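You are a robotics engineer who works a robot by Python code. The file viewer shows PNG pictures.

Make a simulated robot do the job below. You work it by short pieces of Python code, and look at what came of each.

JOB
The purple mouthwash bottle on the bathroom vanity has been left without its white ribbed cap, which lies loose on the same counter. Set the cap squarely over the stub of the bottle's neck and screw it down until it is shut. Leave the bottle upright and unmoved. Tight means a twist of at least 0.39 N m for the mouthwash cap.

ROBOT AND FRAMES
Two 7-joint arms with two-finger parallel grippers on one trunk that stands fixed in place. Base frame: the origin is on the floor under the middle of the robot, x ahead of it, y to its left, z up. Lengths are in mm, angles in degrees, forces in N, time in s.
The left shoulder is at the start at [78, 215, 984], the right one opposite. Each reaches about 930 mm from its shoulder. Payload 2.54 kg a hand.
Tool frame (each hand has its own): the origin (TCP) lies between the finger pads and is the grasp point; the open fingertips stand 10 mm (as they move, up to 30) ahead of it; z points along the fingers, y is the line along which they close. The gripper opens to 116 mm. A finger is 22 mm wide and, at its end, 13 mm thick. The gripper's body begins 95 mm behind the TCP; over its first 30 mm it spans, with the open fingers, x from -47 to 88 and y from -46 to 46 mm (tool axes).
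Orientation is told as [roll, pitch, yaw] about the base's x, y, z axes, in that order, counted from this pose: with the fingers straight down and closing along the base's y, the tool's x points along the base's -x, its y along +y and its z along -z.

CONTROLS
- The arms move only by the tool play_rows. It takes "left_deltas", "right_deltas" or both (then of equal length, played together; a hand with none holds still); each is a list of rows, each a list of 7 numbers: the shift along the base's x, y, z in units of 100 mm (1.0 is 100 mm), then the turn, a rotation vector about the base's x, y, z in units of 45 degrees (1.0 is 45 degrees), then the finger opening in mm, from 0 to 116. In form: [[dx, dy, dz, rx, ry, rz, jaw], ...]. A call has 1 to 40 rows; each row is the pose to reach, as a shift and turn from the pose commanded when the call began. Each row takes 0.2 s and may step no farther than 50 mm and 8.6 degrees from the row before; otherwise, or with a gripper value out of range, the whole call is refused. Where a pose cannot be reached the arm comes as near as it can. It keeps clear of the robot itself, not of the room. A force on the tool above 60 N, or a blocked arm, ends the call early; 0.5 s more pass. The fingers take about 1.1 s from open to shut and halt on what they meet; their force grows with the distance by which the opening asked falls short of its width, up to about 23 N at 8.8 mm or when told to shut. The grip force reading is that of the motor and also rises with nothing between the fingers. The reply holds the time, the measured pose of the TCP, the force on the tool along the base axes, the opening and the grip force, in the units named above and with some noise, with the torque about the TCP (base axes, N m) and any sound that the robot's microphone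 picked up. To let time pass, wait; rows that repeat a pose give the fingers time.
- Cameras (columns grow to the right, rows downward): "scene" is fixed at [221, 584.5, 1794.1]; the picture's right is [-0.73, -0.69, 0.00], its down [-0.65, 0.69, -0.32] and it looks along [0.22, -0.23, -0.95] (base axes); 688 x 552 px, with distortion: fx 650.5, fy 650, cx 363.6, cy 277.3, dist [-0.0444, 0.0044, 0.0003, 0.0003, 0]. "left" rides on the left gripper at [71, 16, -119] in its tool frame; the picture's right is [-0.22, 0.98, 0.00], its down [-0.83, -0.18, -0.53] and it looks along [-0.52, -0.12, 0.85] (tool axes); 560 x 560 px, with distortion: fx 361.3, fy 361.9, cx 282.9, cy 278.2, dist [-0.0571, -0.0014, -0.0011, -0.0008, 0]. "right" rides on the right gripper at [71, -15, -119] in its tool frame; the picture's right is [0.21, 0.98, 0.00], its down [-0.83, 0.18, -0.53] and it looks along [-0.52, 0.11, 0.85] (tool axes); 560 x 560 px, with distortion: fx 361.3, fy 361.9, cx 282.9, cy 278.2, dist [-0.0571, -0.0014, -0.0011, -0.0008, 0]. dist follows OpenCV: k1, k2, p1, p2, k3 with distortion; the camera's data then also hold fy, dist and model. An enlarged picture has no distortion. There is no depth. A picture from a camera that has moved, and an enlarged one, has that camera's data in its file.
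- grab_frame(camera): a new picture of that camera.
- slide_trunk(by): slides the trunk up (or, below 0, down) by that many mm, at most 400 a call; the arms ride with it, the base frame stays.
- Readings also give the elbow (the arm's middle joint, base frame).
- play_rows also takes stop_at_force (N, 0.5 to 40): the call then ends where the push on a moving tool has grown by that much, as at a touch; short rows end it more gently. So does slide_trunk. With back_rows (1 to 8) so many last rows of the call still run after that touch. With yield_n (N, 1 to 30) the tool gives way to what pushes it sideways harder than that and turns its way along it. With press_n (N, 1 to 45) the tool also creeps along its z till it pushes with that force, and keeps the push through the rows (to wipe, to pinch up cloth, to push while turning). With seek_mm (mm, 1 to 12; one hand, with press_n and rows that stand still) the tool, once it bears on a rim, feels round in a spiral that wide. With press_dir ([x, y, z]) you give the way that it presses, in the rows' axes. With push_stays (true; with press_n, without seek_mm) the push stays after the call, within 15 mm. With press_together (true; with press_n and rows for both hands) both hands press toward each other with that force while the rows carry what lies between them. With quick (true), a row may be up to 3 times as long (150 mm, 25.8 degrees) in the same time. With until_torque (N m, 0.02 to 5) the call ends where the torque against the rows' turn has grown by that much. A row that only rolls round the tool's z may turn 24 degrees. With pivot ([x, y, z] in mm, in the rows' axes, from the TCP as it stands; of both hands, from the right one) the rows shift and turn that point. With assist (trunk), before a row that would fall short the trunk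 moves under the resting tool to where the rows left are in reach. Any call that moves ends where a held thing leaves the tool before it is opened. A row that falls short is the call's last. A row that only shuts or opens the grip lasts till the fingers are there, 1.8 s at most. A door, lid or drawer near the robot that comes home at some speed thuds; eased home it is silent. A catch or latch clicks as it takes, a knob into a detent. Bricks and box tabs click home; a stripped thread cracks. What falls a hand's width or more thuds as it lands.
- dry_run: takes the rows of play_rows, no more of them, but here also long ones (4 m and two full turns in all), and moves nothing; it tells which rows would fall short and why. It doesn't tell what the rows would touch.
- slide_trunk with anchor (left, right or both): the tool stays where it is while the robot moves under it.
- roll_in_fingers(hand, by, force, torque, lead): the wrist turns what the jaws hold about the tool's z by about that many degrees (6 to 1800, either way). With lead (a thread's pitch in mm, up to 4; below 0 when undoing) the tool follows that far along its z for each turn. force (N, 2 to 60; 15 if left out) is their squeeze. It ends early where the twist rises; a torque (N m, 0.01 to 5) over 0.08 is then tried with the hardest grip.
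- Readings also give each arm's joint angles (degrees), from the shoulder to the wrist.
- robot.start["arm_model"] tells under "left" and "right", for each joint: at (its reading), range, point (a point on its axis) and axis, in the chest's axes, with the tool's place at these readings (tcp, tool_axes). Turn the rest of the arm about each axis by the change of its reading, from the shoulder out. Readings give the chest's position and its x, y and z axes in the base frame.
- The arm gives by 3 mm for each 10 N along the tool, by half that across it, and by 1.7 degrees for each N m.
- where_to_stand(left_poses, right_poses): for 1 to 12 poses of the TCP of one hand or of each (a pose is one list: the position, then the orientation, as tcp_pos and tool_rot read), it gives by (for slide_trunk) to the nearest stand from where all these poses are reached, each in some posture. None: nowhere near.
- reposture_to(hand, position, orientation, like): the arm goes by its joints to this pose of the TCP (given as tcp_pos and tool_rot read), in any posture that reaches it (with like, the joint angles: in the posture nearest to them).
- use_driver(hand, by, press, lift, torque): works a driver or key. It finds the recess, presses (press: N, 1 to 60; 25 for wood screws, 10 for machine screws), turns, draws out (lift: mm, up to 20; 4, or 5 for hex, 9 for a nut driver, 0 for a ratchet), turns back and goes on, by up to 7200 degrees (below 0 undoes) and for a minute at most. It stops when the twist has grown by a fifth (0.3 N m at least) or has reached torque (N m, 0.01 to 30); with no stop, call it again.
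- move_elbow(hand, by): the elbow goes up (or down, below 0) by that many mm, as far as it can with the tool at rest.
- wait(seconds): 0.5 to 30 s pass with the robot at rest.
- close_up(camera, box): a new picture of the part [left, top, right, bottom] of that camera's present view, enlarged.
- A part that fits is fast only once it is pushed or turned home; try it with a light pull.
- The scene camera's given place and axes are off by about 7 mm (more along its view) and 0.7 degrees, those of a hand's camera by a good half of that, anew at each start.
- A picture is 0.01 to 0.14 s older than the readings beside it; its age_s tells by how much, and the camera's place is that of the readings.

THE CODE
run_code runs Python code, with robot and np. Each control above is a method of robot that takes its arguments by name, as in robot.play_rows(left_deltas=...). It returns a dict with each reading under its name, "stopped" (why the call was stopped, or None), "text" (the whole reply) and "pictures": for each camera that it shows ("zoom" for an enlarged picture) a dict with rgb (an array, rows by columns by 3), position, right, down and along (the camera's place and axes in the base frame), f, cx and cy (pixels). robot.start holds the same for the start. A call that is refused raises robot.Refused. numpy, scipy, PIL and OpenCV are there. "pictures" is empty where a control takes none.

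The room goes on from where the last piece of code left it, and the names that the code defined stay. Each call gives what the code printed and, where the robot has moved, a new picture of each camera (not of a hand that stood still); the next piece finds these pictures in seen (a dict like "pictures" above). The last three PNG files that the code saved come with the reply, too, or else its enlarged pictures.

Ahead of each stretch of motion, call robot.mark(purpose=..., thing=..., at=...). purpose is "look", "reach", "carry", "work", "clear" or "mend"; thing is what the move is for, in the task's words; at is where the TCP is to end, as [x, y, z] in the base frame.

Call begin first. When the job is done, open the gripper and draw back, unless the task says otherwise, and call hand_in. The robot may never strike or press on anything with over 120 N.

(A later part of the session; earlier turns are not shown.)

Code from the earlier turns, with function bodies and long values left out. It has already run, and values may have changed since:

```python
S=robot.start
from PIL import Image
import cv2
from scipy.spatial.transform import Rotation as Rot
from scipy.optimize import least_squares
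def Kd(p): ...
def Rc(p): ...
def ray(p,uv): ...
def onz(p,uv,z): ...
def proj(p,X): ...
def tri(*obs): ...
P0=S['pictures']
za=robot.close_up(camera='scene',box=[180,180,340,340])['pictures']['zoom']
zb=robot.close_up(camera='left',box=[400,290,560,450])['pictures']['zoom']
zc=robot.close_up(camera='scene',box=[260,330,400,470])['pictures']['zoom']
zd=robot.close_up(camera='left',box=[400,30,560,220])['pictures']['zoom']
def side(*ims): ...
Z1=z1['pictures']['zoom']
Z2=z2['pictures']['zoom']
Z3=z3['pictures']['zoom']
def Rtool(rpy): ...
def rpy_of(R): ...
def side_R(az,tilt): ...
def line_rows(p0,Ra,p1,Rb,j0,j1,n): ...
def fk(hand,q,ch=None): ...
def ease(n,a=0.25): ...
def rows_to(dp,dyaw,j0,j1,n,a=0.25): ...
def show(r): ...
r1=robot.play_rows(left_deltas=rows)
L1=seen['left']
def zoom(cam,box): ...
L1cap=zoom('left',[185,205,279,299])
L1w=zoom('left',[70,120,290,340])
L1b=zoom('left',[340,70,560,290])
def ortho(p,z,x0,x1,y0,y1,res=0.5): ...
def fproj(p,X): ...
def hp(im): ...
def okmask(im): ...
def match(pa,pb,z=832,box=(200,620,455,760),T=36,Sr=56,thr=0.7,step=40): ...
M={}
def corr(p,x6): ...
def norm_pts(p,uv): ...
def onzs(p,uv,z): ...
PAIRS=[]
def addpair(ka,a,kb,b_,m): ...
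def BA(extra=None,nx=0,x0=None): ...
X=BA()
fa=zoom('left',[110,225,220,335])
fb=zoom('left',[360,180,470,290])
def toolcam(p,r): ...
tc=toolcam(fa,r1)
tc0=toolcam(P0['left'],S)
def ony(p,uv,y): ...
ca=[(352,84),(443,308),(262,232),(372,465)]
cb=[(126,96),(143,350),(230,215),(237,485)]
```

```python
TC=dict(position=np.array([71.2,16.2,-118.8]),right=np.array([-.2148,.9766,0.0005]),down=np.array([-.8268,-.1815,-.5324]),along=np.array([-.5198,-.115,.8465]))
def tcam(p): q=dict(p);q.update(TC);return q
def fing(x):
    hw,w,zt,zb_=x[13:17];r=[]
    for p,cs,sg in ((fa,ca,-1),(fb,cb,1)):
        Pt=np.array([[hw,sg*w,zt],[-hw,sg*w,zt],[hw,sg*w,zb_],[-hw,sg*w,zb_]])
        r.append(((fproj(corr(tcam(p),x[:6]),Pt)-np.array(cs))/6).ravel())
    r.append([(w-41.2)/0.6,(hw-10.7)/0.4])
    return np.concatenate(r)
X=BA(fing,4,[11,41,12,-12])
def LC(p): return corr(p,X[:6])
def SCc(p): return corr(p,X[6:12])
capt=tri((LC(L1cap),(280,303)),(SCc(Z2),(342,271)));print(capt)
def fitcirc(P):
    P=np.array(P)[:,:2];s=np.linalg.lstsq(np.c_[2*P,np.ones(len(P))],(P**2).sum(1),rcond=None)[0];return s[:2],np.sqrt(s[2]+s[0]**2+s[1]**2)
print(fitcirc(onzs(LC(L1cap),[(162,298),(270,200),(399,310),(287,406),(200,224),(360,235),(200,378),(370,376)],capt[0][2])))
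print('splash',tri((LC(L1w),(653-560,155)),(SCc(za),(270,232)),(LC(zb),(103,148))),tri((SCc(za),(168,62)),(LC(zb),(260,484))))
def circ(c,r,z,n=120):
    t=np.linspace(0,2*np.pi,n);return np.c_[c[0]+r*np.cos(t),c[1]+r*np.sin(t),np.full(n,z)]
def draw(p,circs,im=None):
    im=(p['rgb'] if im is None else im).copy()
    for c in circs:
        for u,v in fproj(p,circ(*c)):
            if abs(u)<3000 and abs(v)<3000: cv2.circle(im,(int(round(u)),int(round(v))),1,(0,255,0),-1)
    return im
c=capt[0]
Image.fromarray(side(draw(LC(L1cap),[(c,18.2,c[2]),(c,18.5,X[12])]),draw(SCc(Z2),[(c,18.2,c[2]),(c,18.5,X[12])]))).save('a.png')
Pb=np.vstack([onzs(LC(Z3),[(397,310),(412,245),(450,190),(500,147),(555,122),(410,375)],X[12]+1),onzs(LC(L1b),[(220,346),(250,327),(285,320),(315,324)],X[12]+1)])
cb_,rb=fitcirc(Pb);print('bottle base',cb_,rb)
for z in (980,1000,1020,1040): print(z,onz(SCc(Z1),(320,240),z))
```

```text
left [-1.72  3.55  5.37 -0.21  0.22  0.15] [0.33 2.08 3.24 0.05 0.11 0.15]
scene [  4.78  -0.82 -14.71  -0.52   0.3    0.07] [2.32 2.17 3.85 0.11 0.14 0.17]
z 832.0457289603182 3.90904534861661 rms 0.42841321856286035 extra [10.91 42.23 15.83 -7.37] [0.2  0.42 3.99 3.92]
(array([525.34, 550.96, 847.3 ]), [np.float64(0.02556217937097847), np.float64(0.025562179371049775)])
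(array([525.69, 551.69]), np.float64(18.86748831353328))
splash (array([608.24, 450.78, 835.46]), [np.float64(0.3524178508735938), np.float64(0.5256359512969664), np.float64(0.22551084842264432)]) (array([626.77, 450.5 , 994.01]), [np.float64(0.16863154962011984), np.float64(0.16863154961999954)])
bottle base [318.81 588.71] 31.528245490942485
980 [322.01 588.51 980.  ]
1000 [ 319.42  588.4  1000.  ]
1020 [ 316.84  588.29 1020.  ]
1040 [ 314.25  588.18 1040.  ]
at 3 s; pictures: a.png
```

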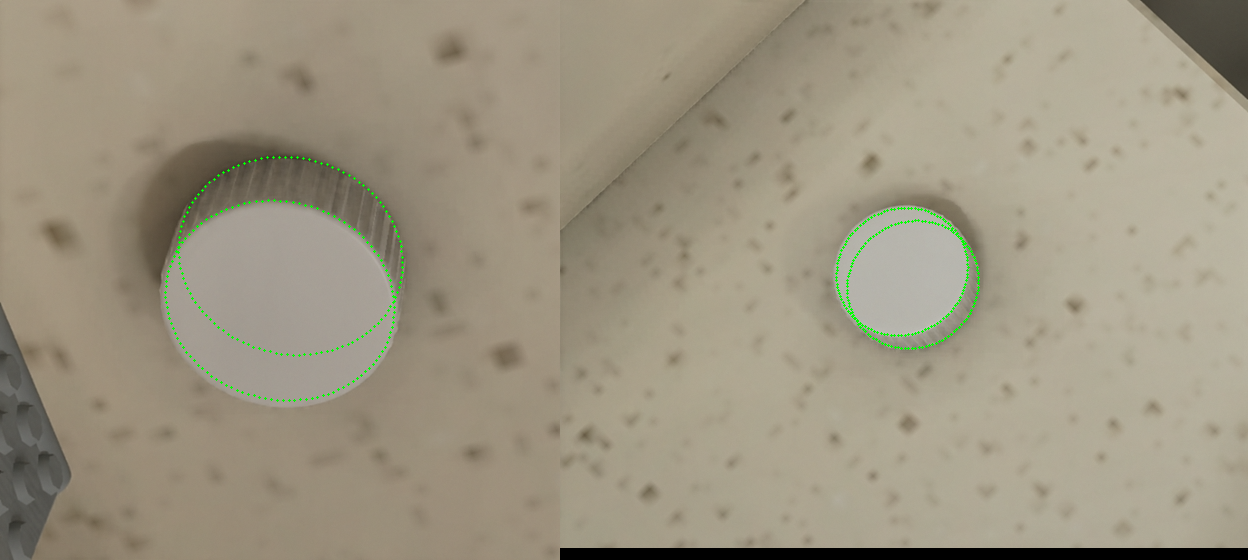

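```python
cmd=np.array([450,470.6,1031.]);cyaw=85.
tgt=np.array([525.6,551.6,888.])
rows=rows_to(tgt-cmd,5,80,52,9,0.3)
print(robot.dry_run(left_deltas=rows)['text'])
robot.mark(purpose='reach',thing='white ribbed cap',at=[525.6,551.6,860])
r2=robot.play_rows(left_deltas=rows);show(r2);cmd=tgt;cyaw=90.
```

```text
every row is in reach
time: 5.3
left_tcp_pos: [524.9, 551.6, 886.2]
left_tool_rot: [0.0, -0.1, 89.9]
left_wrist_force: [-0.7, -0.4, 0.6]
left_wrist_torque: [0.03, 0.01, 0.0]
left_gripper_width: 52.5
left_finger_force: 0.0
left_joint angles: [-26.8, 127.4, 8.7, 74.0, -51.5, 80.1, -97.7]
left_elbow: [193.8, 489.7, 1165.0]
left joints allow a turn about the tool's z of: [80.0, -280.0]
trunk travel left (down, up): [-220.0, 69.0]
chest position: [48.5, 0.6, 984.5]
stopped: None
at 5 s; pictures: scene, left
```

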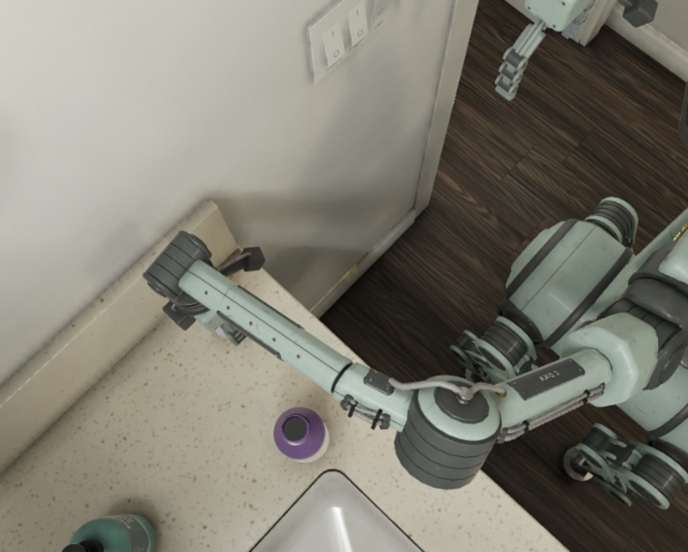

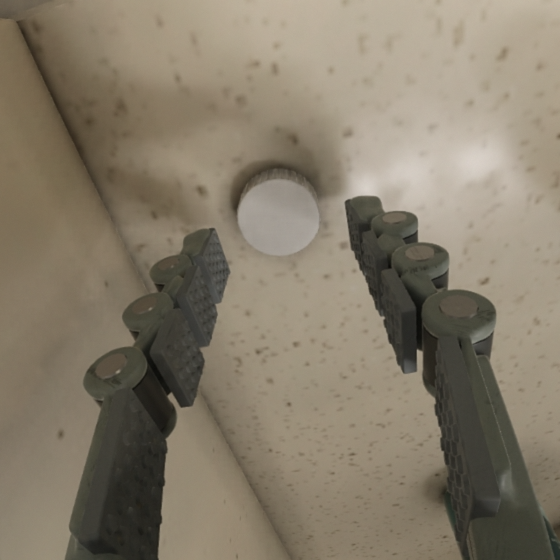

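```python
L2=seen['left']
L2cap=zoom('left',[218,150,338,270]);fa2=zoom('left',[160,210,254,304]);fb2=zoom('left',[320,180,414,274])
Image.fromarray(side(fa2['rgb'],fb2['rgb'])).save('a.png')
for kb,b_ in (('L1',L1),('L1',L1w),('S',za),('S',P0['scene'])):
    m=match(L2,b_);print(len(m));addpair('L2',L2,kb,b_,m)
X=BA(fing,4,[11,41,12,-12])
def subedge(p,c,r,z,angs,sign,w=1.5,ch=None):
    # strongest radial edge near a circle, as world points on plane z
    g=p['rgb'].astype(np.float32);g=g.mean(2) if ch is None else g@np.array(ch,np.float32)
    g=cv2.GaussianBlur(g,(0,0),1.0);out=[]
    rs=np.linspace(r-w,r+w,61)
    for a in np.radians(angs):
        Pw=np.c_[c[0]+rs*np.cos(a),c[1]+rs*np.sin(a),np.full(61,z)]
        uv=fproj(p,Pw).astype(np.float32)
        v=cv2.remap(g,uv[None,:,0],uv[None,:,1],cv2.INTER_LINEAR)[0]
        out.append(Pw[np.argmax(sign*np.gradient(v))])
    return np.array(out)
for z in (846,848,850,852):
    print(z,[fitcirc(subedge(pp,onz(pp,uv,z),18.7,z,range(0,360,10),-1,2,[0,0,1])) for pp,uv in ((LC(L2cap),(283,312)),(LC(L1cap),(280,303)),(SCc(Z2),(342,271)))])
Image.fromarray(L2cap['rgb']).save('b.png')
```

```text
42
10
4
42
left [-0.87  2.94  4.31 -0.2  -0.12  0.56] [0.31 1.87 2.87 0.04 0.1  0.14]
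scene [  3.42   0.84 -13.33  -0.39   0.47   0.56] [1.97 1.99 3.36 0.1  0.12 0.16]
z 833.4482186644723 3.401501324290334 rms 0.5287954623658601 extra [11.04 42.89 17.41 -6.18] [0.2  0.45 3.61 3.52]
846 [(array([528.06, 548.81]), np.float64(19.19103091874175)), (array([526.77, 550.49]), np.float64(19.050478462766037)), (array([526.88, 548.25]), np.float64(18.800294835875505))]
848 [(array([527.86, 547.97]), np.float64(18.95334123174319)), (array([526.13, 549.53]), np.float64(18.933873832572125)), (array([526.19, 548.34]), np.float64(18.779710029621906))]
850 [(array([527.49, 547.01]), np.float64(18.787090451487064)), (array([525.48, 548.58]), np.float64(18.7893875125079)), (array([525.58, 548.43]), np.float64(18.739218044923103))]
852 [(array([527.3 , 546.18]), np.float64(18.54039637599237)), (array([524.85, 547.6 ]), np.float64(18.668985165355462)), (array([524.91, 548.49]), np.float64(18.681646050272867))]
at 5 s; pictures: a.png, b.png
```

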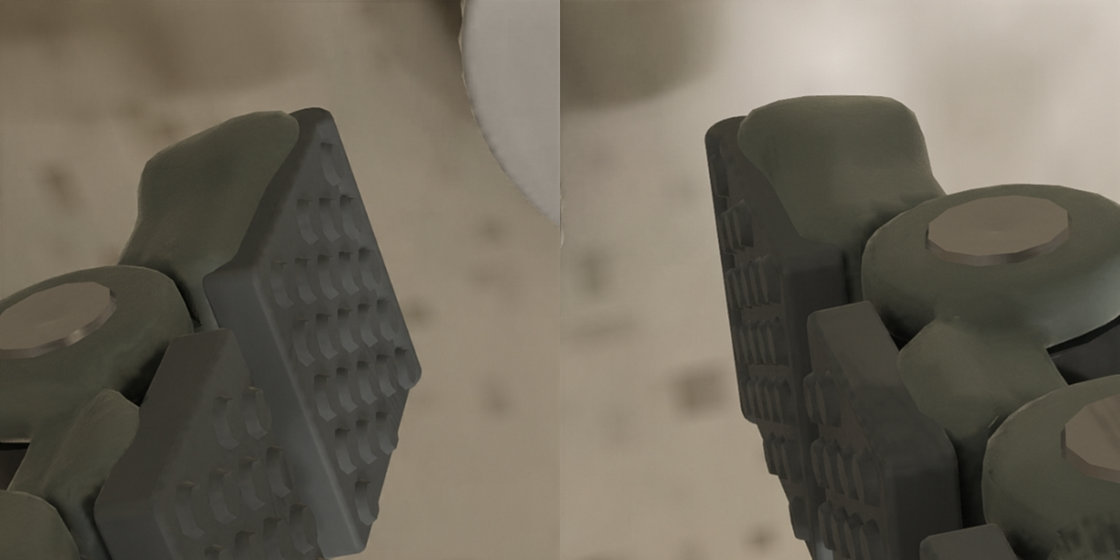

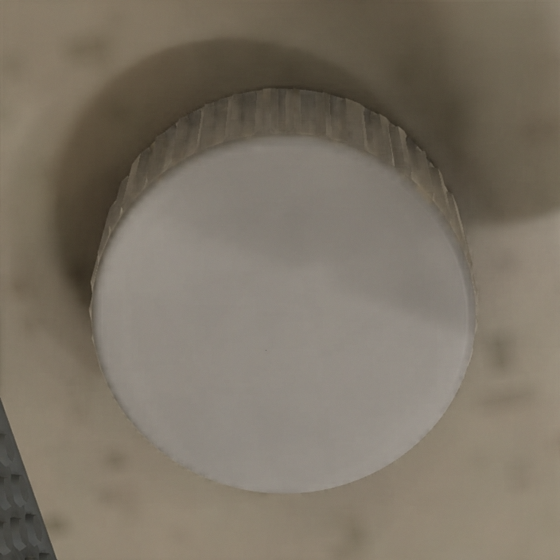

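```python
ca2=[(328,110),(421,376),(250,277),(368,550)];cb2=[(145,135),(182,418),(225,275),(247,565)]
FING=[(fa,ca,fb,cb,81.6),(fa2,ca2,fb2,cb2,52.5)]
def fing(x):
    hw,dw,ln=x[13:16];r=[]
    for i,(pa,c1,pb,c2,op) in enumerate(FING):
        zt=x[16+i];w=op/2+dw
        for p,cs,sg in ((pa,c1,-1),(pb,c2,1)):
            Pt=np.array([[hw,sg*w,zt],[-hw,sg*w,zt],[hw,sg*w,zt-ln],[-hw,sg*w,zt-ln]])
            r.append(((fproj(corr(tcam(p),x[:6]),Pt)-np.array(cs))/4).ravel())
    r.append([(dw-0.7)/0.8,(hw-10.7)/0.4])
    return np.concatenate(r)
def BA(extra=None,nx=0,x0=None):
    pics=[]
    for P in PAIRS:
        for k,p in (P[0:2],P[2:4]):
            if k!='S' and k not in pics: pics.append(k)
    def cam(x,k,p):
        if k=='S': return corr(p,x[6:12])
        i=13+nx+6*pics.index(k);return corr(p,x[:6]+x[i:i+6])
    def f(x):
        r=[x[:3]/2.5,x[3:6]/0.3,x[6:9]/[5,5,9],x[9:12]/0.5,(x[13+nx:].reshape(-1,6)/[.5,.5,.5,.08,.08,.08]).ravel()]
        for ka,a,kb,b_,ua,ub in PAIRS:
            r.append(((onzs(cam(x,ka,a),ua,x[12])-onzs(cam(x,kb,b_),ub,x[12]))[:,:2]/0.3).ravel())
        if extra: r.append(extra(x))
        return np.concatenate(r)
    x=np.zeros(13+nx+6*len(pics));x[12]=832
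    if nx: x[13:13+nx]=x0
    o=least_squares(f,x,loss='soft_l1',f_scale=2)
    sd=np.sqrt(np.diag(np.linalg.inv(o.jac.T@o.jac)))
    print('left',o.x[:6],sd[:6]);print('scene',o.x[6:12],sd[6:12]);print('z',o.x[12],sd[12],'rms',np.sqrt(np.mean(o.fun**2)),'extra',o.x[13:13+nx],sd[13:13+nx])
    print(dict(zip(pics,o.x[13+nx:].reshape(-1,6))))
    return o.x
X=BA(fing,5,[11,.7,24,15,20])
def TCc(p): return corr(tcam(p),X[:6])
print(toolcam(L2cap,r2)['position'])
for z in (32,34,36,38,40):
    pp=TCc(L2cap);print(z,fitcirc(subedge(pp,onz(pp,(283,312),z),18.7,z,range(0,360,10),-1,2,[0,0,1])))
for z in (846,848,850,852):
    print(z,[fitcirc(subedge(pp,onz(pp,uv,z),18.7,z,range(0,360,10),-1,2,[0,0,1])) for pp,uv in ((LC(L2cap),(283,312)),(LC(L1cap),(280,303)),(SCc(Z2),(342,271)))])
g=robot.grab_frame(camera='left');print(g['text'],g['pictures']['left']['position'],L2['position'])
```

```text
left [-1.31  5.47  4.12 -0.21  0.1   0.26] [0.24 2.03 3.09 0.06 0.09 0.1 ]
scene [  3.     1.21 -14.35  -0.31   0.36   0.22] [1.99 1.93 3.77 0.09 0.11 0.12]
z 834.9761702511557 3.722120120778636 rms 0.6999263351113201 extra [10.67  0.74 22.69 11.76 16.47] [0.13 0.32 0.4  3.86 3.91]
{'L1': array([-1.4 , -0.64, -0.51, -0.03, -0.02,  0.04]), 'L0': array([ 0.35, -0.01,  0.11, -0.04,  0.07,  0.02]), 'L2': array([ 1.18,  0.39,  0.26,  0.04, -0.02, -0.03])}
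[  71.72   14.57 -117.63]
32 (array([ 2.86, -1.62]), np.float64(18.617783369641238))
34 (array([ 2.04, -1.82]), np.float64(18.857175189631455))
36 (array([ 1.09, -2.17]), np.float64(19.030816288800413))
38 (array([ 0.1 , -2.28]), np.float64(19.181777945039844))
40 (array([-0.79, -2.6 ]), np.float64(19.35432578642715))
846 [(array([528.72, 551.66]), np.float64(19.265342320497872)), (array([527.28, 553.74]), np.float64(19.145663887095907)), (array([528.13, 549.89]), np.float64(18.83941768346971))]
848 [(array([528.42, 550.63]), np.float64(19.1294784594538)), (array([526.64, 552.78]), np.float64(19.010337216734683)), (array([527.46, 549.97]), np.float64(18.80202297254383))]
850 [(array([528.07, 549.67]), np.float64(18.967064572810816)), (array([526.01, 551.82]), np.float64(18.893711345337575)), (array([526.85, 550.04]), np.float64(18.763627618658823))]
852 [(array([527.93, 548.8 ]), np.float64(18.7564543800808)), (array([525.36, 550.84]), np.float64(18.763568072924645)), (array([526.16, 550.14]), np.float64(18.727948760978418))]
taken [ 510.2  479.7 1003.7] [ 510.2  479.7 1003.7]
at 5 s; pictures: none, as the robot has not moved
```

```python
pp=TCc(L2cap);cc=np.array([2.2,-1.8])
for z in (47,48,49,50,51,52):
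    print(z,np.linalg.norm(onzs(pp,[(280,88),(200,107),(360,103),(150,148),(415,143)],z)[:,:2]-cc,axis=1))
print(np.linalg.norm(onzs(pp,[(90,310),(478,320)],34.2)[:,:2]-cc,axis=1))
rows=rows_to([1.6,-2.0,-29.5],0,52,48,6,0.3)
robot.mark(purpose='reach',thing='white ribbed cap',at=[527.2,549.6,856])
r3=robot.play_rows(left_deltas=rows,stop_at_force=5);show(r3)
```

```text
47 [18.81 18.89 18.86 18.63 18.64]
48 [18.54 18.66 18.62 18.48 18.47]
49 [18.26 18.43 18.37 18.33 18.3 ]
50 [17.99 18.21 18.13 18.19 18.14]
51 [17.71 17.98 17.88 18.06 17.98]
52 [17.43 17.76 17.64 17.93 17.83]
[18.97 18.88]
time: 7.1
left_tcp_pos: [526.6, 550.7, 858.2]
left_tool_rot: [0.0, -0.2, 89.9]
left_wrist_force: [0.3, -0.3, -0.5]
left_wrist_torque: [-0.01, -0.01, -0.02]
left_gripper_width: 49.5
left_finger_force: 0.1
left_joint angles: [-29.2, 126.6, 8.7, 75.3, -52.1, 76.7, -96.9]
left_elbow: [197.4, 495.0, 1158.9]
left joints allow a turn about the tool's z of: [80.0, -280.0]
trunk travel left (down, up): [-220.0, 69.0]
chest position: [48.5, 0.6, 984.5]
stopped: None
at 7 s; pictures: scene, left
```

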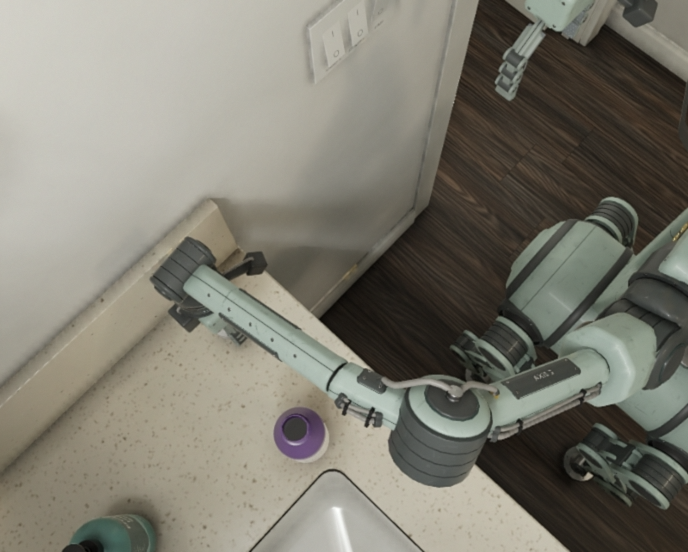

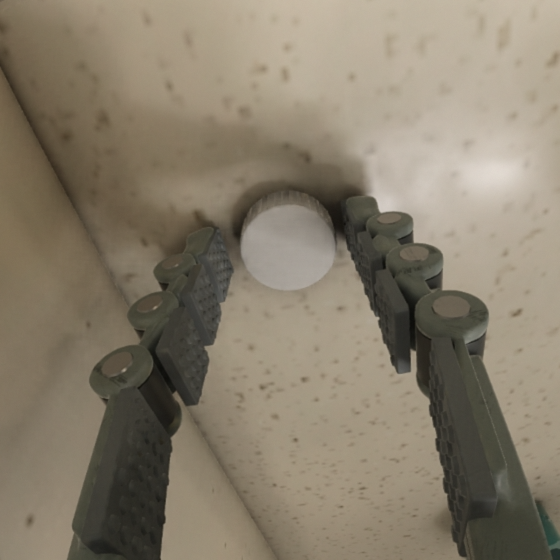

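```python
L3=seen['left'];L3c=zoom('left',[190,145,390,345])
print(L3['position'])
pp=TCc(L3c)
for z in (2,4,6,8):
    print(z,fitcirc(subedge(pp,onz(pp,(275,285),z),18.7,z,range(0,360,10),-1,2,[0,0,1])))
for kb,b_ in (('L2',L2),('L1',L1),('S',P0['scene'])):
    m=match(L3,b_);print(len(m));addpair('L3',L3,kb,b_,m)
X=BA(fing,5,[11,.7,24,15,20])
pp=TCc(L3c)
for z in (2,4,6,8):
    print(z,fitcirc(subedge(pp,onz(pp,(275,285),z),18.7,z,range(0,360,10),-1,2,[0,0,1])))
```

```text
[512.5 480.2 975.3]
2 (array([3.12, 2.02]), np.float64(18.621534489569793))
4 (array([1.72, 1.85]), np.float64(18.741611249140842))
6 (array([0.49, 1.78]), np.float64(18.9302311687661))
8 (array([-0.68,  1.42]), np.float64(19.147903931004393))
31
30
29
left [-1.33  5.27  3.99 -0.2   0.11  0.19] [0.23 2.   3.04 0.05 0.08 0.1 ]
scene [  3.18   1.26 -15.17  -0.34   0.35   0.16] [1.91 1.88 3.67 0.09 0.11 0.12]
z 834.6385065557364 3.6392284601228377 rms 0.6588185417856804 extra [10.71  0.87 22.78 12.24 17.  ] [0.13 0.32 0.39 3.8  3.85]
{'L1': array([-1.02, -0.28, -0.21, -0.04,  0.  ,  0.06]), 'L0': array([ 0.38, -0.02, -0.01, -0.04,  0.09,  0.03]), 'L2': array([ 1.57,  0.86,  0.79,  0.02,  0.  , -0.01]), 'L3': array([-0.23, -0.83, -0.66,  0.04, -0.06, -0.08])}
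2 (array([3.39, 2.16]), np.float64(18.612262167467478))
4 (array([1.73, 1.87]), np.float64(18.583471370213964))
6 (array([0.46, 1.79]), np.float64(18.776023781231025))
8 (array([-0.59,  1.34]), np.float64(19.05506881120969))
at 7 s; pictures: 046_zoom.png
```

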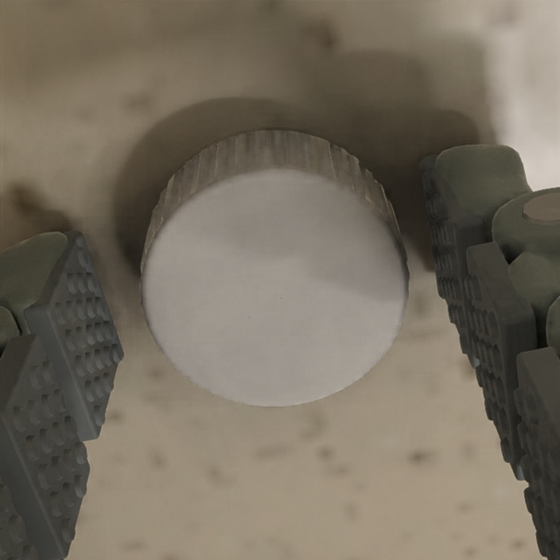

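```python
robot.mark(purpose='reach',thing='white ribbed cap',at=[527,550,857])
r4=robot.play_rows(left_deltas=[[0,0,0,0,0,0,0]]);show(r4)
L4c=zoom('left',[190,145,390,345])
```

```text
time: 8.2
left_tcp_pos: [526.5, 550.7, 858.0]
left_tool_rot: [0.0, -0.2, 89.9]
left_wrist_force: [0.4, -0.7, -0.1]
left_mean force: [-0.26, 0.06, 0.25]
left_wrist_torque: [0.01, 0.03, -0.02]
left_gripper_width: 36.9
left_finger_force: 23.3
left_joint angles: [-29.2, 126.6, 8.7, 75.3, -52.1, 76.7, -96.9]
left_elbow: [197.4, 495.0, 1158.9]
left joints allow a turn about the tool's z of: [80.0, -280.0]
trunk travel left (down, up): [-220.0, 69.0]
chest position: [48.5, 0.6, 984.5]
stopped: None
at 8 s; pictures: scene, left, 048_zoom.png
```

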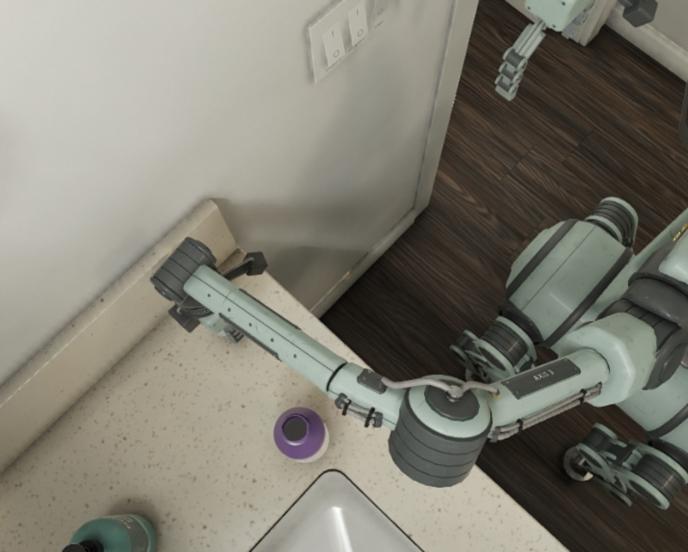

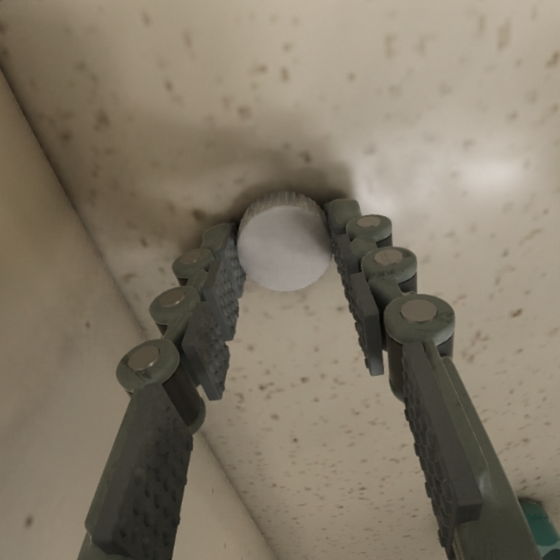

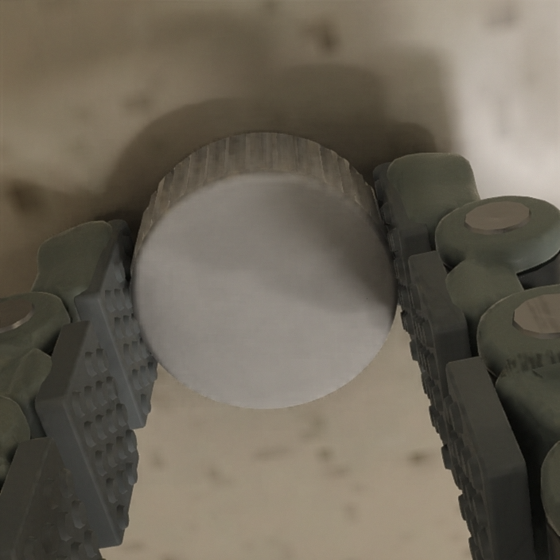

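```python
p0=np.array([527,550.5,857.5]);p3=np.array([319.3,588.0,1092.])
B=np.array([p0,p0+[-15,0,150],[430,570,1105],p3])
n=33
s=ease(n,0.15)
P=np.array([(1-t)**3*B[0]+3*t*(1-t)**2*B[1]+3*t*t*(1-t)*B[2]+t**3*B[3] for t in s])
yaw=np.r_[np.zeros(3),215*ease(n-3,0.13)]
print(np.diff(yaw).max())
for p,y in list(zip(P,yaw))[::2]:
    cam=p+Rtool([0,0,90+y])@[75,16,-119]
    print(p,round(y),'cam-wall',round(625-cam[0]-20),'to bottle',round(np.hypot(p[0]-319,p[1]-588)))
rows=[[*map(float,(p-p0)/100),0,0,float(y/45),0] for p,y in zip(P,yaw)]
d=robot.dry_run(left_deltas=rows);print(d['text'])
if d['text'].startswith('every row'):
    robot.mark(purpose='carry',thing='white ribbed cap',at=[319,588,1030])
    r5=robot.play_rows(left_deltas=rows);show(r5)
```

```text
8.237547892720329
[526.84 550.5  859.12] 0 cam-wall 94 to bottle 211
[525.33 550.56 871.92] 0 cam-wall 96 to bottle 210
[521.35 550.96 896.69] 4 cam-wall 94 to bottle 206
[514.67 551.93 925.75] 17 cam-wall 84 to bottle 199
[506.14 553.4  952.93] 33 cam-wall 71 to bottle 190
[495.83 555.31 978.09] 50 cam-wall 62 to bottle 180
[ 483.84  557.63 1001.11] 66 cam-wall 59 to bottle 168
[ 470.24  560.29 1021.87] 83 cam-wall 62 to bottle 154
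[ 455.12  563.27 1040.24] 99 cam-wall 73 to bottle 138
[ 438.56  566.51 1056.08] 116 cam-wall 92 to bottle 121
[ 420.64  569.97 1069.29] 132 cam-wall 118 to bottle 103
[ 401.46  573.59 1079.72] 149 cam-wall 151 to bottle 84
[ 381.08  577.35 1087.26] 165 cam-wall 189 to bottle 63
[ 359.6   581.18 1091.78] 182 cam-wall 232 to bottle 41
[ 338.14  584.88 1093.16] 198 cam-wall 275 to bottle 19
[ 324.07  587.22 1092.49] 211 cam-wall 306 to bottle 5
[ 319.3  588.  1092. ] 215 cam-wall 316 to bottle 0
every row is in reach
time: 15.3
left_tcp_pos: [320.1, 586.6, 1093.0]
left_tool_rot: [-0.1, 0.2, -54.9]
left_wrist_force: [-0.7, -0.4, 1.0]
left_wrist_torque: [-0.01, 0.0, 0.0]
left_gripper_width: 36.9
left_finger_force: 22.5
left_joint angles: [17.4, 137.5, -17.0, 78.3, -46.6, 103.8, 104.1]
left_elbow: [17.1, 456.6, 1233.0]
left joints allow a turn about the tool's z of: [280.0, -70.0]
trunk travel left (down, up): [-220.0, 69.0]
chest position: [48.5, 0.6, 984.6]
stopped: None
at 15 s; pictures: scene, left
```

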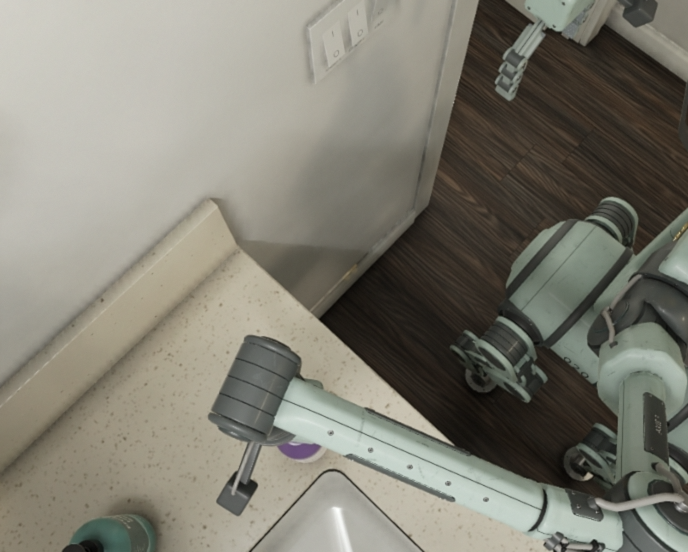

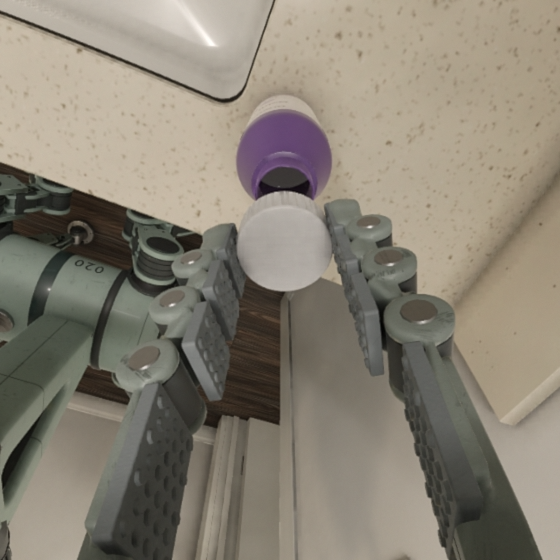

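```python
L5=seen['left'];L5n=zoom('left',[224,90,344,210]);L5c=zoom('left',[225,180,345,300]);L5w=zoom('left',[150,10,420,280])
print(L5['position'])
for kb,b_ in (('L1',L1),('S',P0['scene']),('L0',P0['left']),('L2',L2)):
    m=match(L5,b_);print(len(m));addpair('L5',L5,kb,b_,m)
X=BA(fing,5,[11,.7,24,15,20])
Image.fromarray(cv2.resize(L5n['rgb'],None,fx=2,fy=2,interpolation=cv2.INTER_CUBIC)).save('a.png');Image.fromarray(L5c['rgb']).save('b.png')
```

```text
[ 292.3  653.2 1211.6]
68
94
9
20
left [-1.31  4.35  3.9  -0.22  0.1   0.21] [0.21 1.87 2.92 0.04 0.07 0.09]
scene [  3.66  -0.3  -15.11  -0.42   0.37   0.17] [1.46 1.62 3.45 0.07 0.09 0.11]
z 834.4085418217271 3.4950152419830163 rms 0.5795590266030283 extra [10.83  1.25 22.99 14.06 18.97] [0.11 0.23 0.38 3.56 3.58]
{'L1': array([-0.87, -0.33, -0.38, -0.04,  0.  ,  0.05]), 'L0': array([ 0.17,  0.05,  0.22, -0.07,  0.04,  0.03]), 'L2': array([ 1.77,  0.87,  0.63,  0.03, -0.  , -0.02]), 'L3': array([-0.04, -0.79, -0.8 ,  0.05, -0.06, -0.08]), 'L5': array([ 0.31, -0.3 , -0.05,  0.02,  0.07,  0.02])}
at 15 s; pictures: a.png, b.png
```

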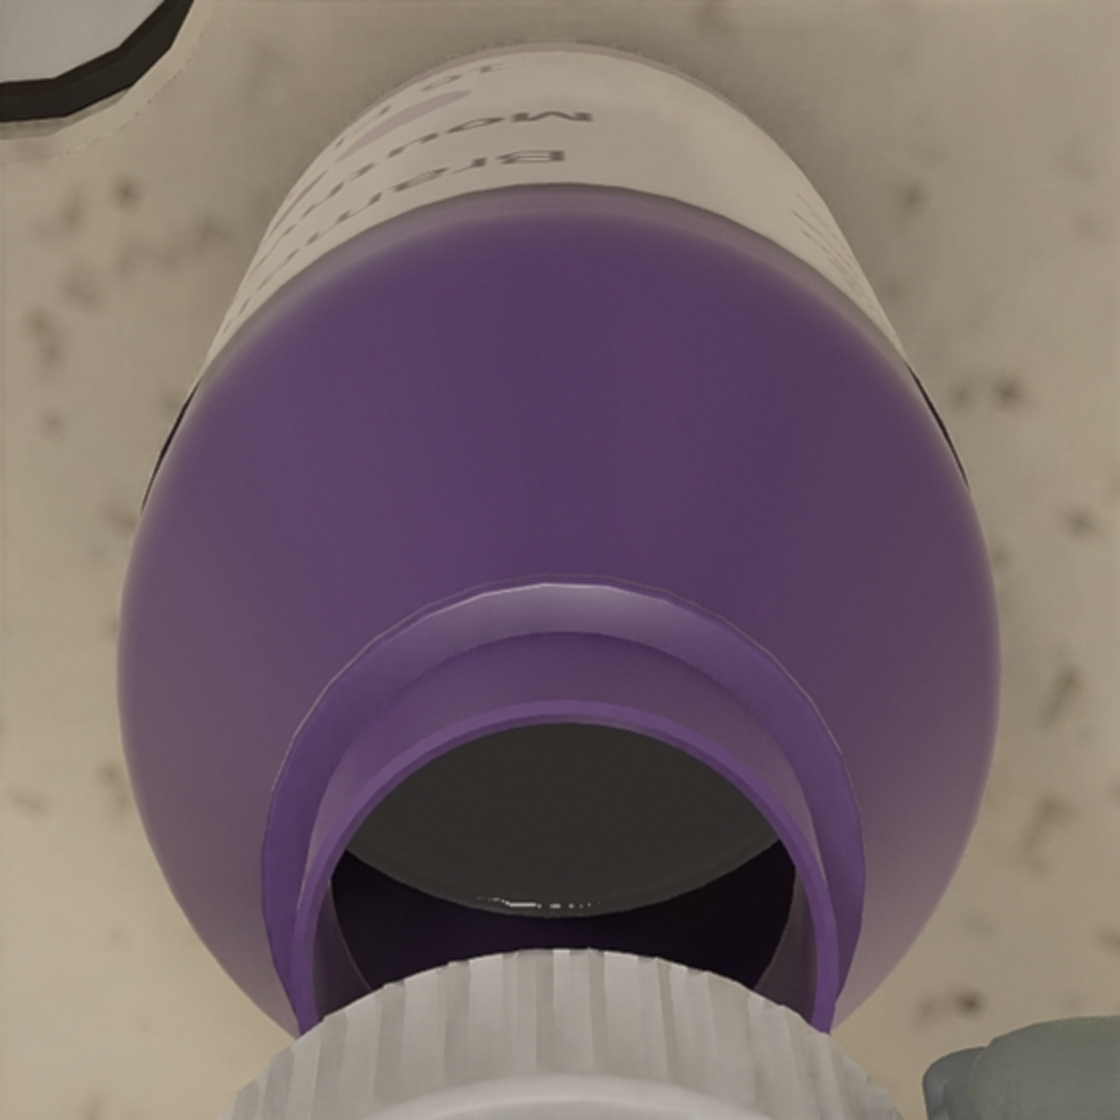

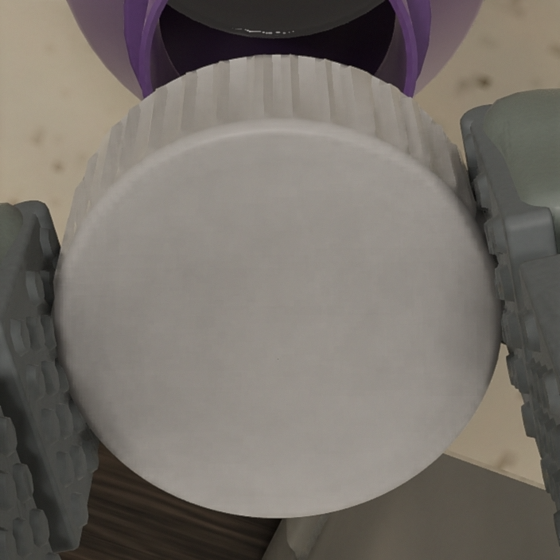

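```python
h=lambda L:(np.array(L,float)-0.5)/2
inner5=h([(565,722),(450,745),(380,800),(345,850),(316,950),(670,742),(740,788),(782,838),(815,940),(816,990),(315,1000)])
outer5=h([(565,701),(440,727),(350,805),(293,960),(690,728),(785,805),(836,950)])
base5=h([(565,632),(450,655),(380,705),(680,657),(750,712)])
coll5=h([(565,580),(420,607),(325,690),(262,850),(700,603),(790,680),(864,850)])
innerS=[(320,167),(249,237),(391,237),(320,307),(270,188),(370,187),(270,287),(370,287)]
for z in (995,1000,1005,1010,1015):
    print(z,fitcirc(onzs(LC(L5n),inner5,z)),fitcirc(onzs(LC(L5n),outer5,z)),fitcirc(onzs(SCc(Z1),innerS,z)))
for z in (985,990,995,1000):
    print(z,fitcirc(onzs(LC(L5n),base5,z)),fitcirc(onzs(LC(L5n),coll5,z)))
Pb=np.vstack([onzs(LC(Z3),[(397,310),(412,245),(450,190),(500,147),(555,122),(410,375)],X[12]+1),onzs(LC(L1b),[(220,346),(250,327),(285,320),(315,324)],X[12]+1),onzs(LC(L5n),h([(555,43),(450,62),(660,62)]),X[12]+1)])
print('base',fitcirc(Pb))
pp=TCc(L5c)
top=[(280,517),(170,488),(100,432),(390,490),(450,442),(490,375),(56,310),(499,300)]
bot=[(278,55),(190,71),(125,118),(370,74),(435,120)]
for z in (4,6,8,10): print(z,fitcirc(onzs(pp,top,z)))
for z in (18,20,22,24): print(z,fitcirc(onzs(pp,bot,z)),onzs(pp,bot[:1],z))
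```

```text
995 (array([323.9 , 578.74]), np.float64(16.958217354397572)) (array([323.88, 578.72]), np.float64(18.316593921133244)) (array([321.58, 587.49]), np.float64(15.729965811094194))
1000 (array([323.19, 580.33]), np.float64(16.564948235064456)) (array([323.18, 580.31]), np.float64(17.891823403693056)) (array([320.93, 587.47]), np.float64(15.63328745373734))
1005 (array([322.48, 581.92]), np.float64(16.17167911574676)) (array([322.47, 581.9 ]), np.float64(17.46705288627191)) (array([320.27, 587.46]), np.float64(15.5366090964088))
1010 (array([321.77, 583.51]), np.float64(15.778409996423498)) (array([321.76, 583.5 ]), np.float64(17.042282368842194)) (array([319.62, 587.45]), np.float64(15.439930739035589))
1015 (array([321.06, 585.1 ]), np.float64(15.385140877107489)) (array([321.05, 585.09]), np.float64(16.617511851396248)) (array([318.97, 587.43]), np.float64(15.343252381654802))
985 (array([322.8 , 580.81]), np.float64(17.85561184787081)) (array([322.68, 581.26]), np.float64(20.967079119521596))
990 (array([322.14, 582.29]), np.float64(17.459885870710927)) (array([322.03, 582.73]), np.float64(20.502395078257898))
995 (array([321.49, 583.76]), np.float64(17.064159893567606)) (array([321.38, 584.19]), np.float64(20.037711037005234))
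1000 (array([320.84, 585.24]), np.float64(16.668433916419332)) (array([320.73, 585.66]), np.float64(19.573026995767364))
base (array([319.21, 588.22]), np.float64(31.548722950341364))
4 (array([2.05, 0.62]), np.float64(18.124800287594752))
6 (array([1.01, 0.41]), np.float64(18.422386377365275))
8 (array([-0.04,  0.19]), np.float64(18.719972467135797))
10 (array([-1.09, -0.02]), np.float64(19.017558556906312))
18 (array([2.59, 0.74]), np.float64(18.20123583577284)) [[20.3   4.63 18.  ]]
20 (array([1.66, 0.55]), np.float64(18.469271298130145)) [[19.63  4.5  20.  ]]
22 (array([0.73, 0.36]), np.float64(18.737306760487474)) [[18.96  4.36 22.  ]]
24 (array([-0.2 ,  0.17]), np.float64(19.005342222844813)) [[18.29  4.23 24.  ]]
at 15 s; pictures: none, as the robot has not moved
```

```python
rows=rows_to([-0.3,1.7,-41],50,0,0,8,0.25)
print(robot.dry_run(left_deltas=rows)['text'])
robot.mark(purpose='carry',thing='white ribbed cap',at=[319.6,587.8,1035])
r6=robot.play_rows(left_deltas=rows);show(r6)
L6n=zoom('left',[224,120,344,240])
Image.fromarray(cv2.resize(L6n['rgb'],None,fx=2,fy=2,interpolation=cv2.INTER_CUBIC)).save('a.png')
```

```text
every row is in reach
time: 17.2
left_tcp_pos: [318.6, 587.9, 1050.0]
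left_tool_rot: [0.1, 0.2, -5.2]
left_wrist_force: [-0.4, -1.0, -0.1]
left_wrist_torque: [-0.01, -0.01, -0.02]
left_gripper_width: 36.9
left_finger_force: 23.0
left_joint angles: [19.1, 138.8, -23.9, 84.8, -45.1, 96.5, 153.5]
left_elbow: [9.6, 450.4, 1233.1]
left joints allow a turn about the tool's z of: [330.0, -20.0]
trunk travel left (down, up): [-220.0, 69.0]
chest position: [47.6, 0.2, 983.9]
stopped: None
at 17 s; pictures: scene, left, a.png
```

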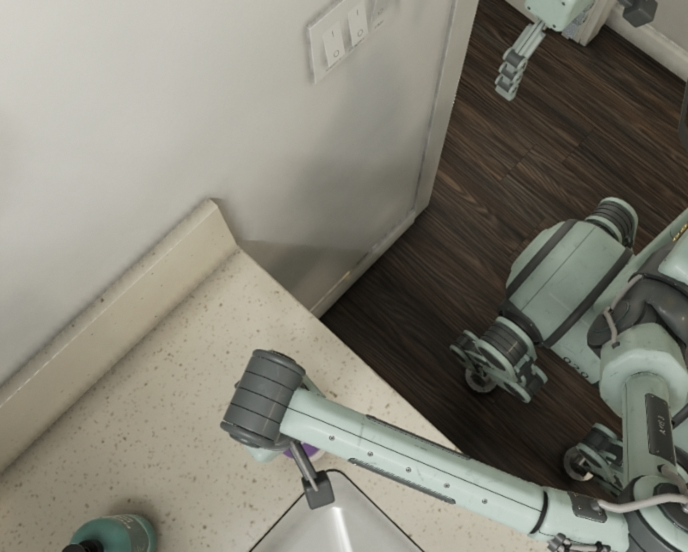

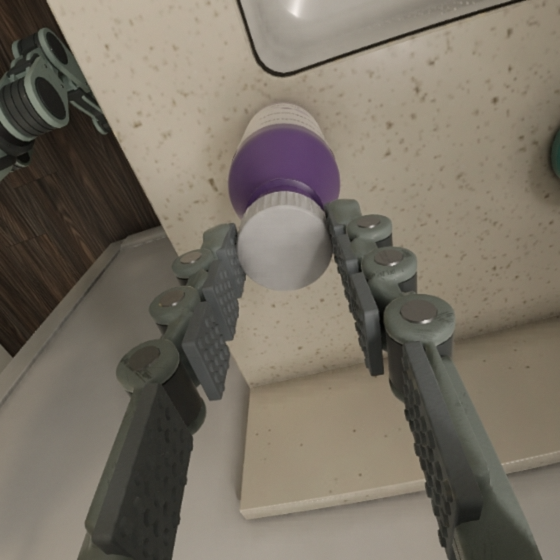

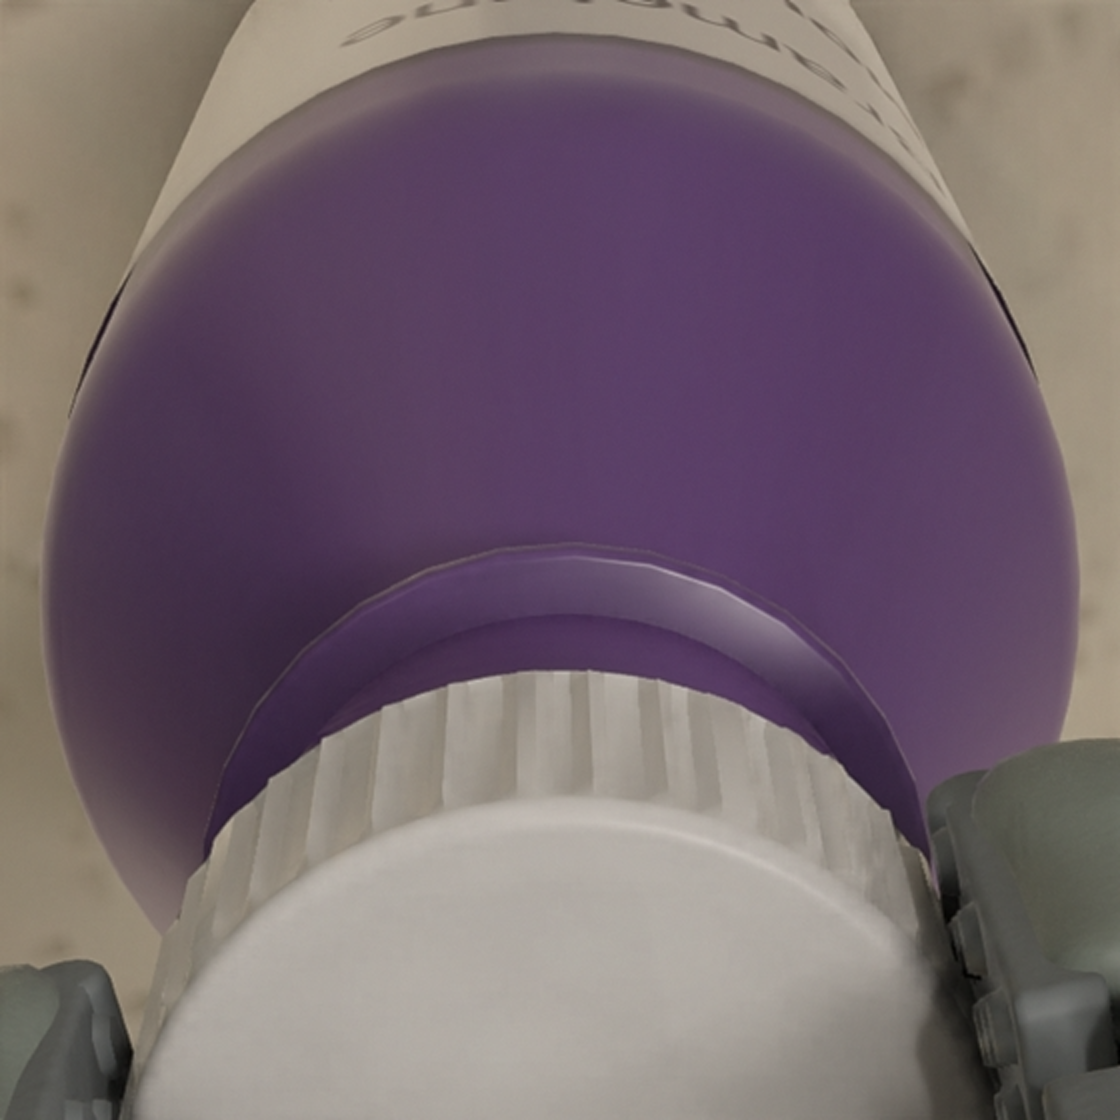

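```python
L6=seen['left'];print(L6['position'])
coll6=h([(570,543),(500,549),(420,570),(350,607),(250,717),(210,830),(650,553),(780,607),(845,662),(885,720),(920,810)])
base6=h([(570,615),(470,631),(390,671),(335,722),(680,638),(760,685),(820,745)])
coll5=h([(565,575),(420,605),(325,690),(262,850),(700,601),(790,678),(864,850)])
lab6=h([(565,32),(420,55),(280,120),(160,232),(720,62),(850,128),(960,235)])
lab5=h([(560,183),(450,197),(340,245),(230,340),(680,201),(790,254),(890,345)])
for z in (1000,1004,1008,1012):
    print(z,'base',fitcirc(onzs(LC(L5n),base5,z)),fitcirc(onzs(LC(L6n),base6,z)))
    print(z,'coll',fitcirc(onzs(LC(L5n),coll5,z)),fitcirc(onzs(LC(L6n),coll6,z)))
for z in (930,940,950,960):
    print(z,'lab',fitcirc(onzs(LC(L5n),lab5,z)),fitcirc(onzs(LC(L6n),lab6,z)))
for z in (38,41,44,47,50):
    print(z,fitcirc(onzs(TCc(L6n),base6,z)),fitcirc(onzs(TCc(L6n),coll6,z)))
L6w=zoom('left',[150,20,420,290]);L6l=zoom('left',[235,90,335,190])
Image.fromarray(side(L6w['rgb'],L6l['rgb'])).save('a.png')
```

```text
[ 250.4  609.9 1170. ]
1000 base (array([320.84, 585.24]), np.float64(16.668433916419332)) (array([323.57, 587.31]), np.float64(16.151075575065892))
1000 coll (array([320.66, 585.86]), np.float64(19.525361747962176)) (array([323.17, 587.41]), np.float64(19.603713724841704))
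1004 base (array([320.31, 586.42]), np.float64(16.35185313469142)) (array([321.96, 587.78]), np.float64(15.768809978029525))
1004 coll (array([320.14, 587.03]), np.float64(19.15451981306121)) (array([321.57, 587.88]), np.float64(19.13973067323345))
1008 base (array([319.79, 587.6 ]), np.float64(16.035272352962664)) (array([320.35, 588.24]), np.float64(15.386544380978506))
1008 coll (array([319.62, 588.2 ]), np.float64(18.783677878133613)) (array([319.97, 588.34]), np.float64(18.675747621631608))
1012 base (array([319.27, 588.78]), np.float64(15.718691571270046)) (array([318.74, 588.7 ]), np.float64(15.004278783944692))
1012 coll (array([319.1 , 589.37]), np.float64(18.41283594323151)) (array([318.37, 588.8 ]), np.float64(18.21176457002548))
930 lab (array([321.73, 583.38]), np.float64(35.510634319837024)) (array([326.46, 586.51]), np.float64(36.08226799358591))
940 lab (array([320.72, 585.66]), np.float64(34.24513519011898)) (array([323.49, 587.36]), np.float64(34.57257307267258))
950 lab (array([319.71, 587.94]), np.float64(32.97963606039096)) (array([320.52, 588.22]), np.float64(33.062878151778364))
960 lab (array([318.69, 590.22]), np.float64(31.714136930674723)) (array([317.55, 589.07]), np.float64(31.553183230883846))
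38 (array([1.7 , 0.77]), np.float64(14.886350612005913)) (array([2.07, 0.83]), np.float64(18.074652589907338))
41 (array([0.46, 0.52]), np.float64(15.172971730033565)) (array([0.84, 0.58]), np.float64(18.422661129293896))
44 (array([-0.77,  0.27]), np.float64(15.4595928480612)) (array([-0.39,  0.33]), np.float64(18.770669668680473))
47 (array([-2.01,  0.02]), np.float64(15.746213966088844)) (array([-1.62,  0.08]), np.float64(19.118678208067042))
50 (array([-3.24, -0.22]), np.float64(16.0328350841165)) (array([-2.84, -0.16]), np.float64(19.466686747453615))
at 17 s; pictures: a.png
```

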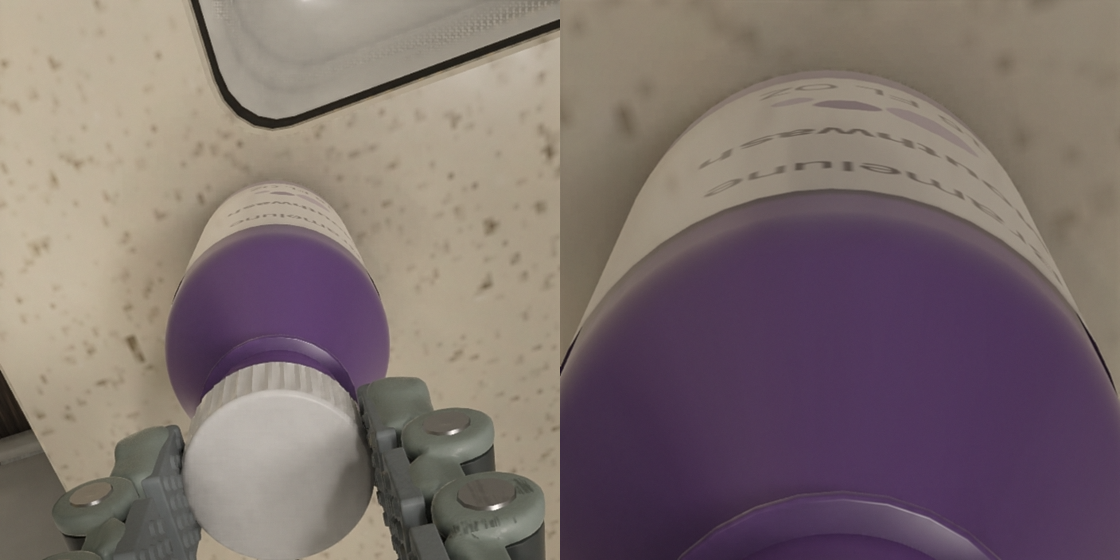

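```python
zs=[2,4.5,7,9.5,11.5,13,14.5,15.5,16.5,17.5,18.5,19.5,20.5,21.5]
robot.mark(purpose='carry',thing='white ribbed cap',at=[319.3,588.2,1033])
r7=robot.play_rows(left_deltas=[[0,0.002,-z/100,0,0,0,0] for z in zs],stop_at_force=4);show(r7)
L7n=zoom('left',[215,130,355,300])
```

```text
time: 20.0
left_tcp_pos: [319.1, 588.1, 1035.8]
left_tool_rot: [0.2, 0.3, -4.8]
left_wrist_force: [-0.9, 0.5, 0.2]
left_wrist_torque: [0.0, 0.12, 0.04]
left_gripper_width: 36.9
left_finger_force: 22.7
left_joint angles: [19.6, 138.3, -25.1, 86.8, -45.6, 94.6, 154.4]
left_elbow: [7.2, 453.2, 1227.3]
left joints allow a turn about the tool's z of: [340.0, -20.0]
trunk travel left (down, up): [-220.0, 69.0]
chest position: [47.5, 0.2, 983.8]
stopped in row 12 (left hand): the force on the tool changed by as much as was asked; the commanded pose now lies on the row's line, as far along as the tool got
stopped: stopped in row 12 (left hand): the force on the tool changed by as much as was asked; the commanded pose now lies on the row's line, as far along as the tool got
at 20 s; pictures: scene, left, 063_zoom.png
```

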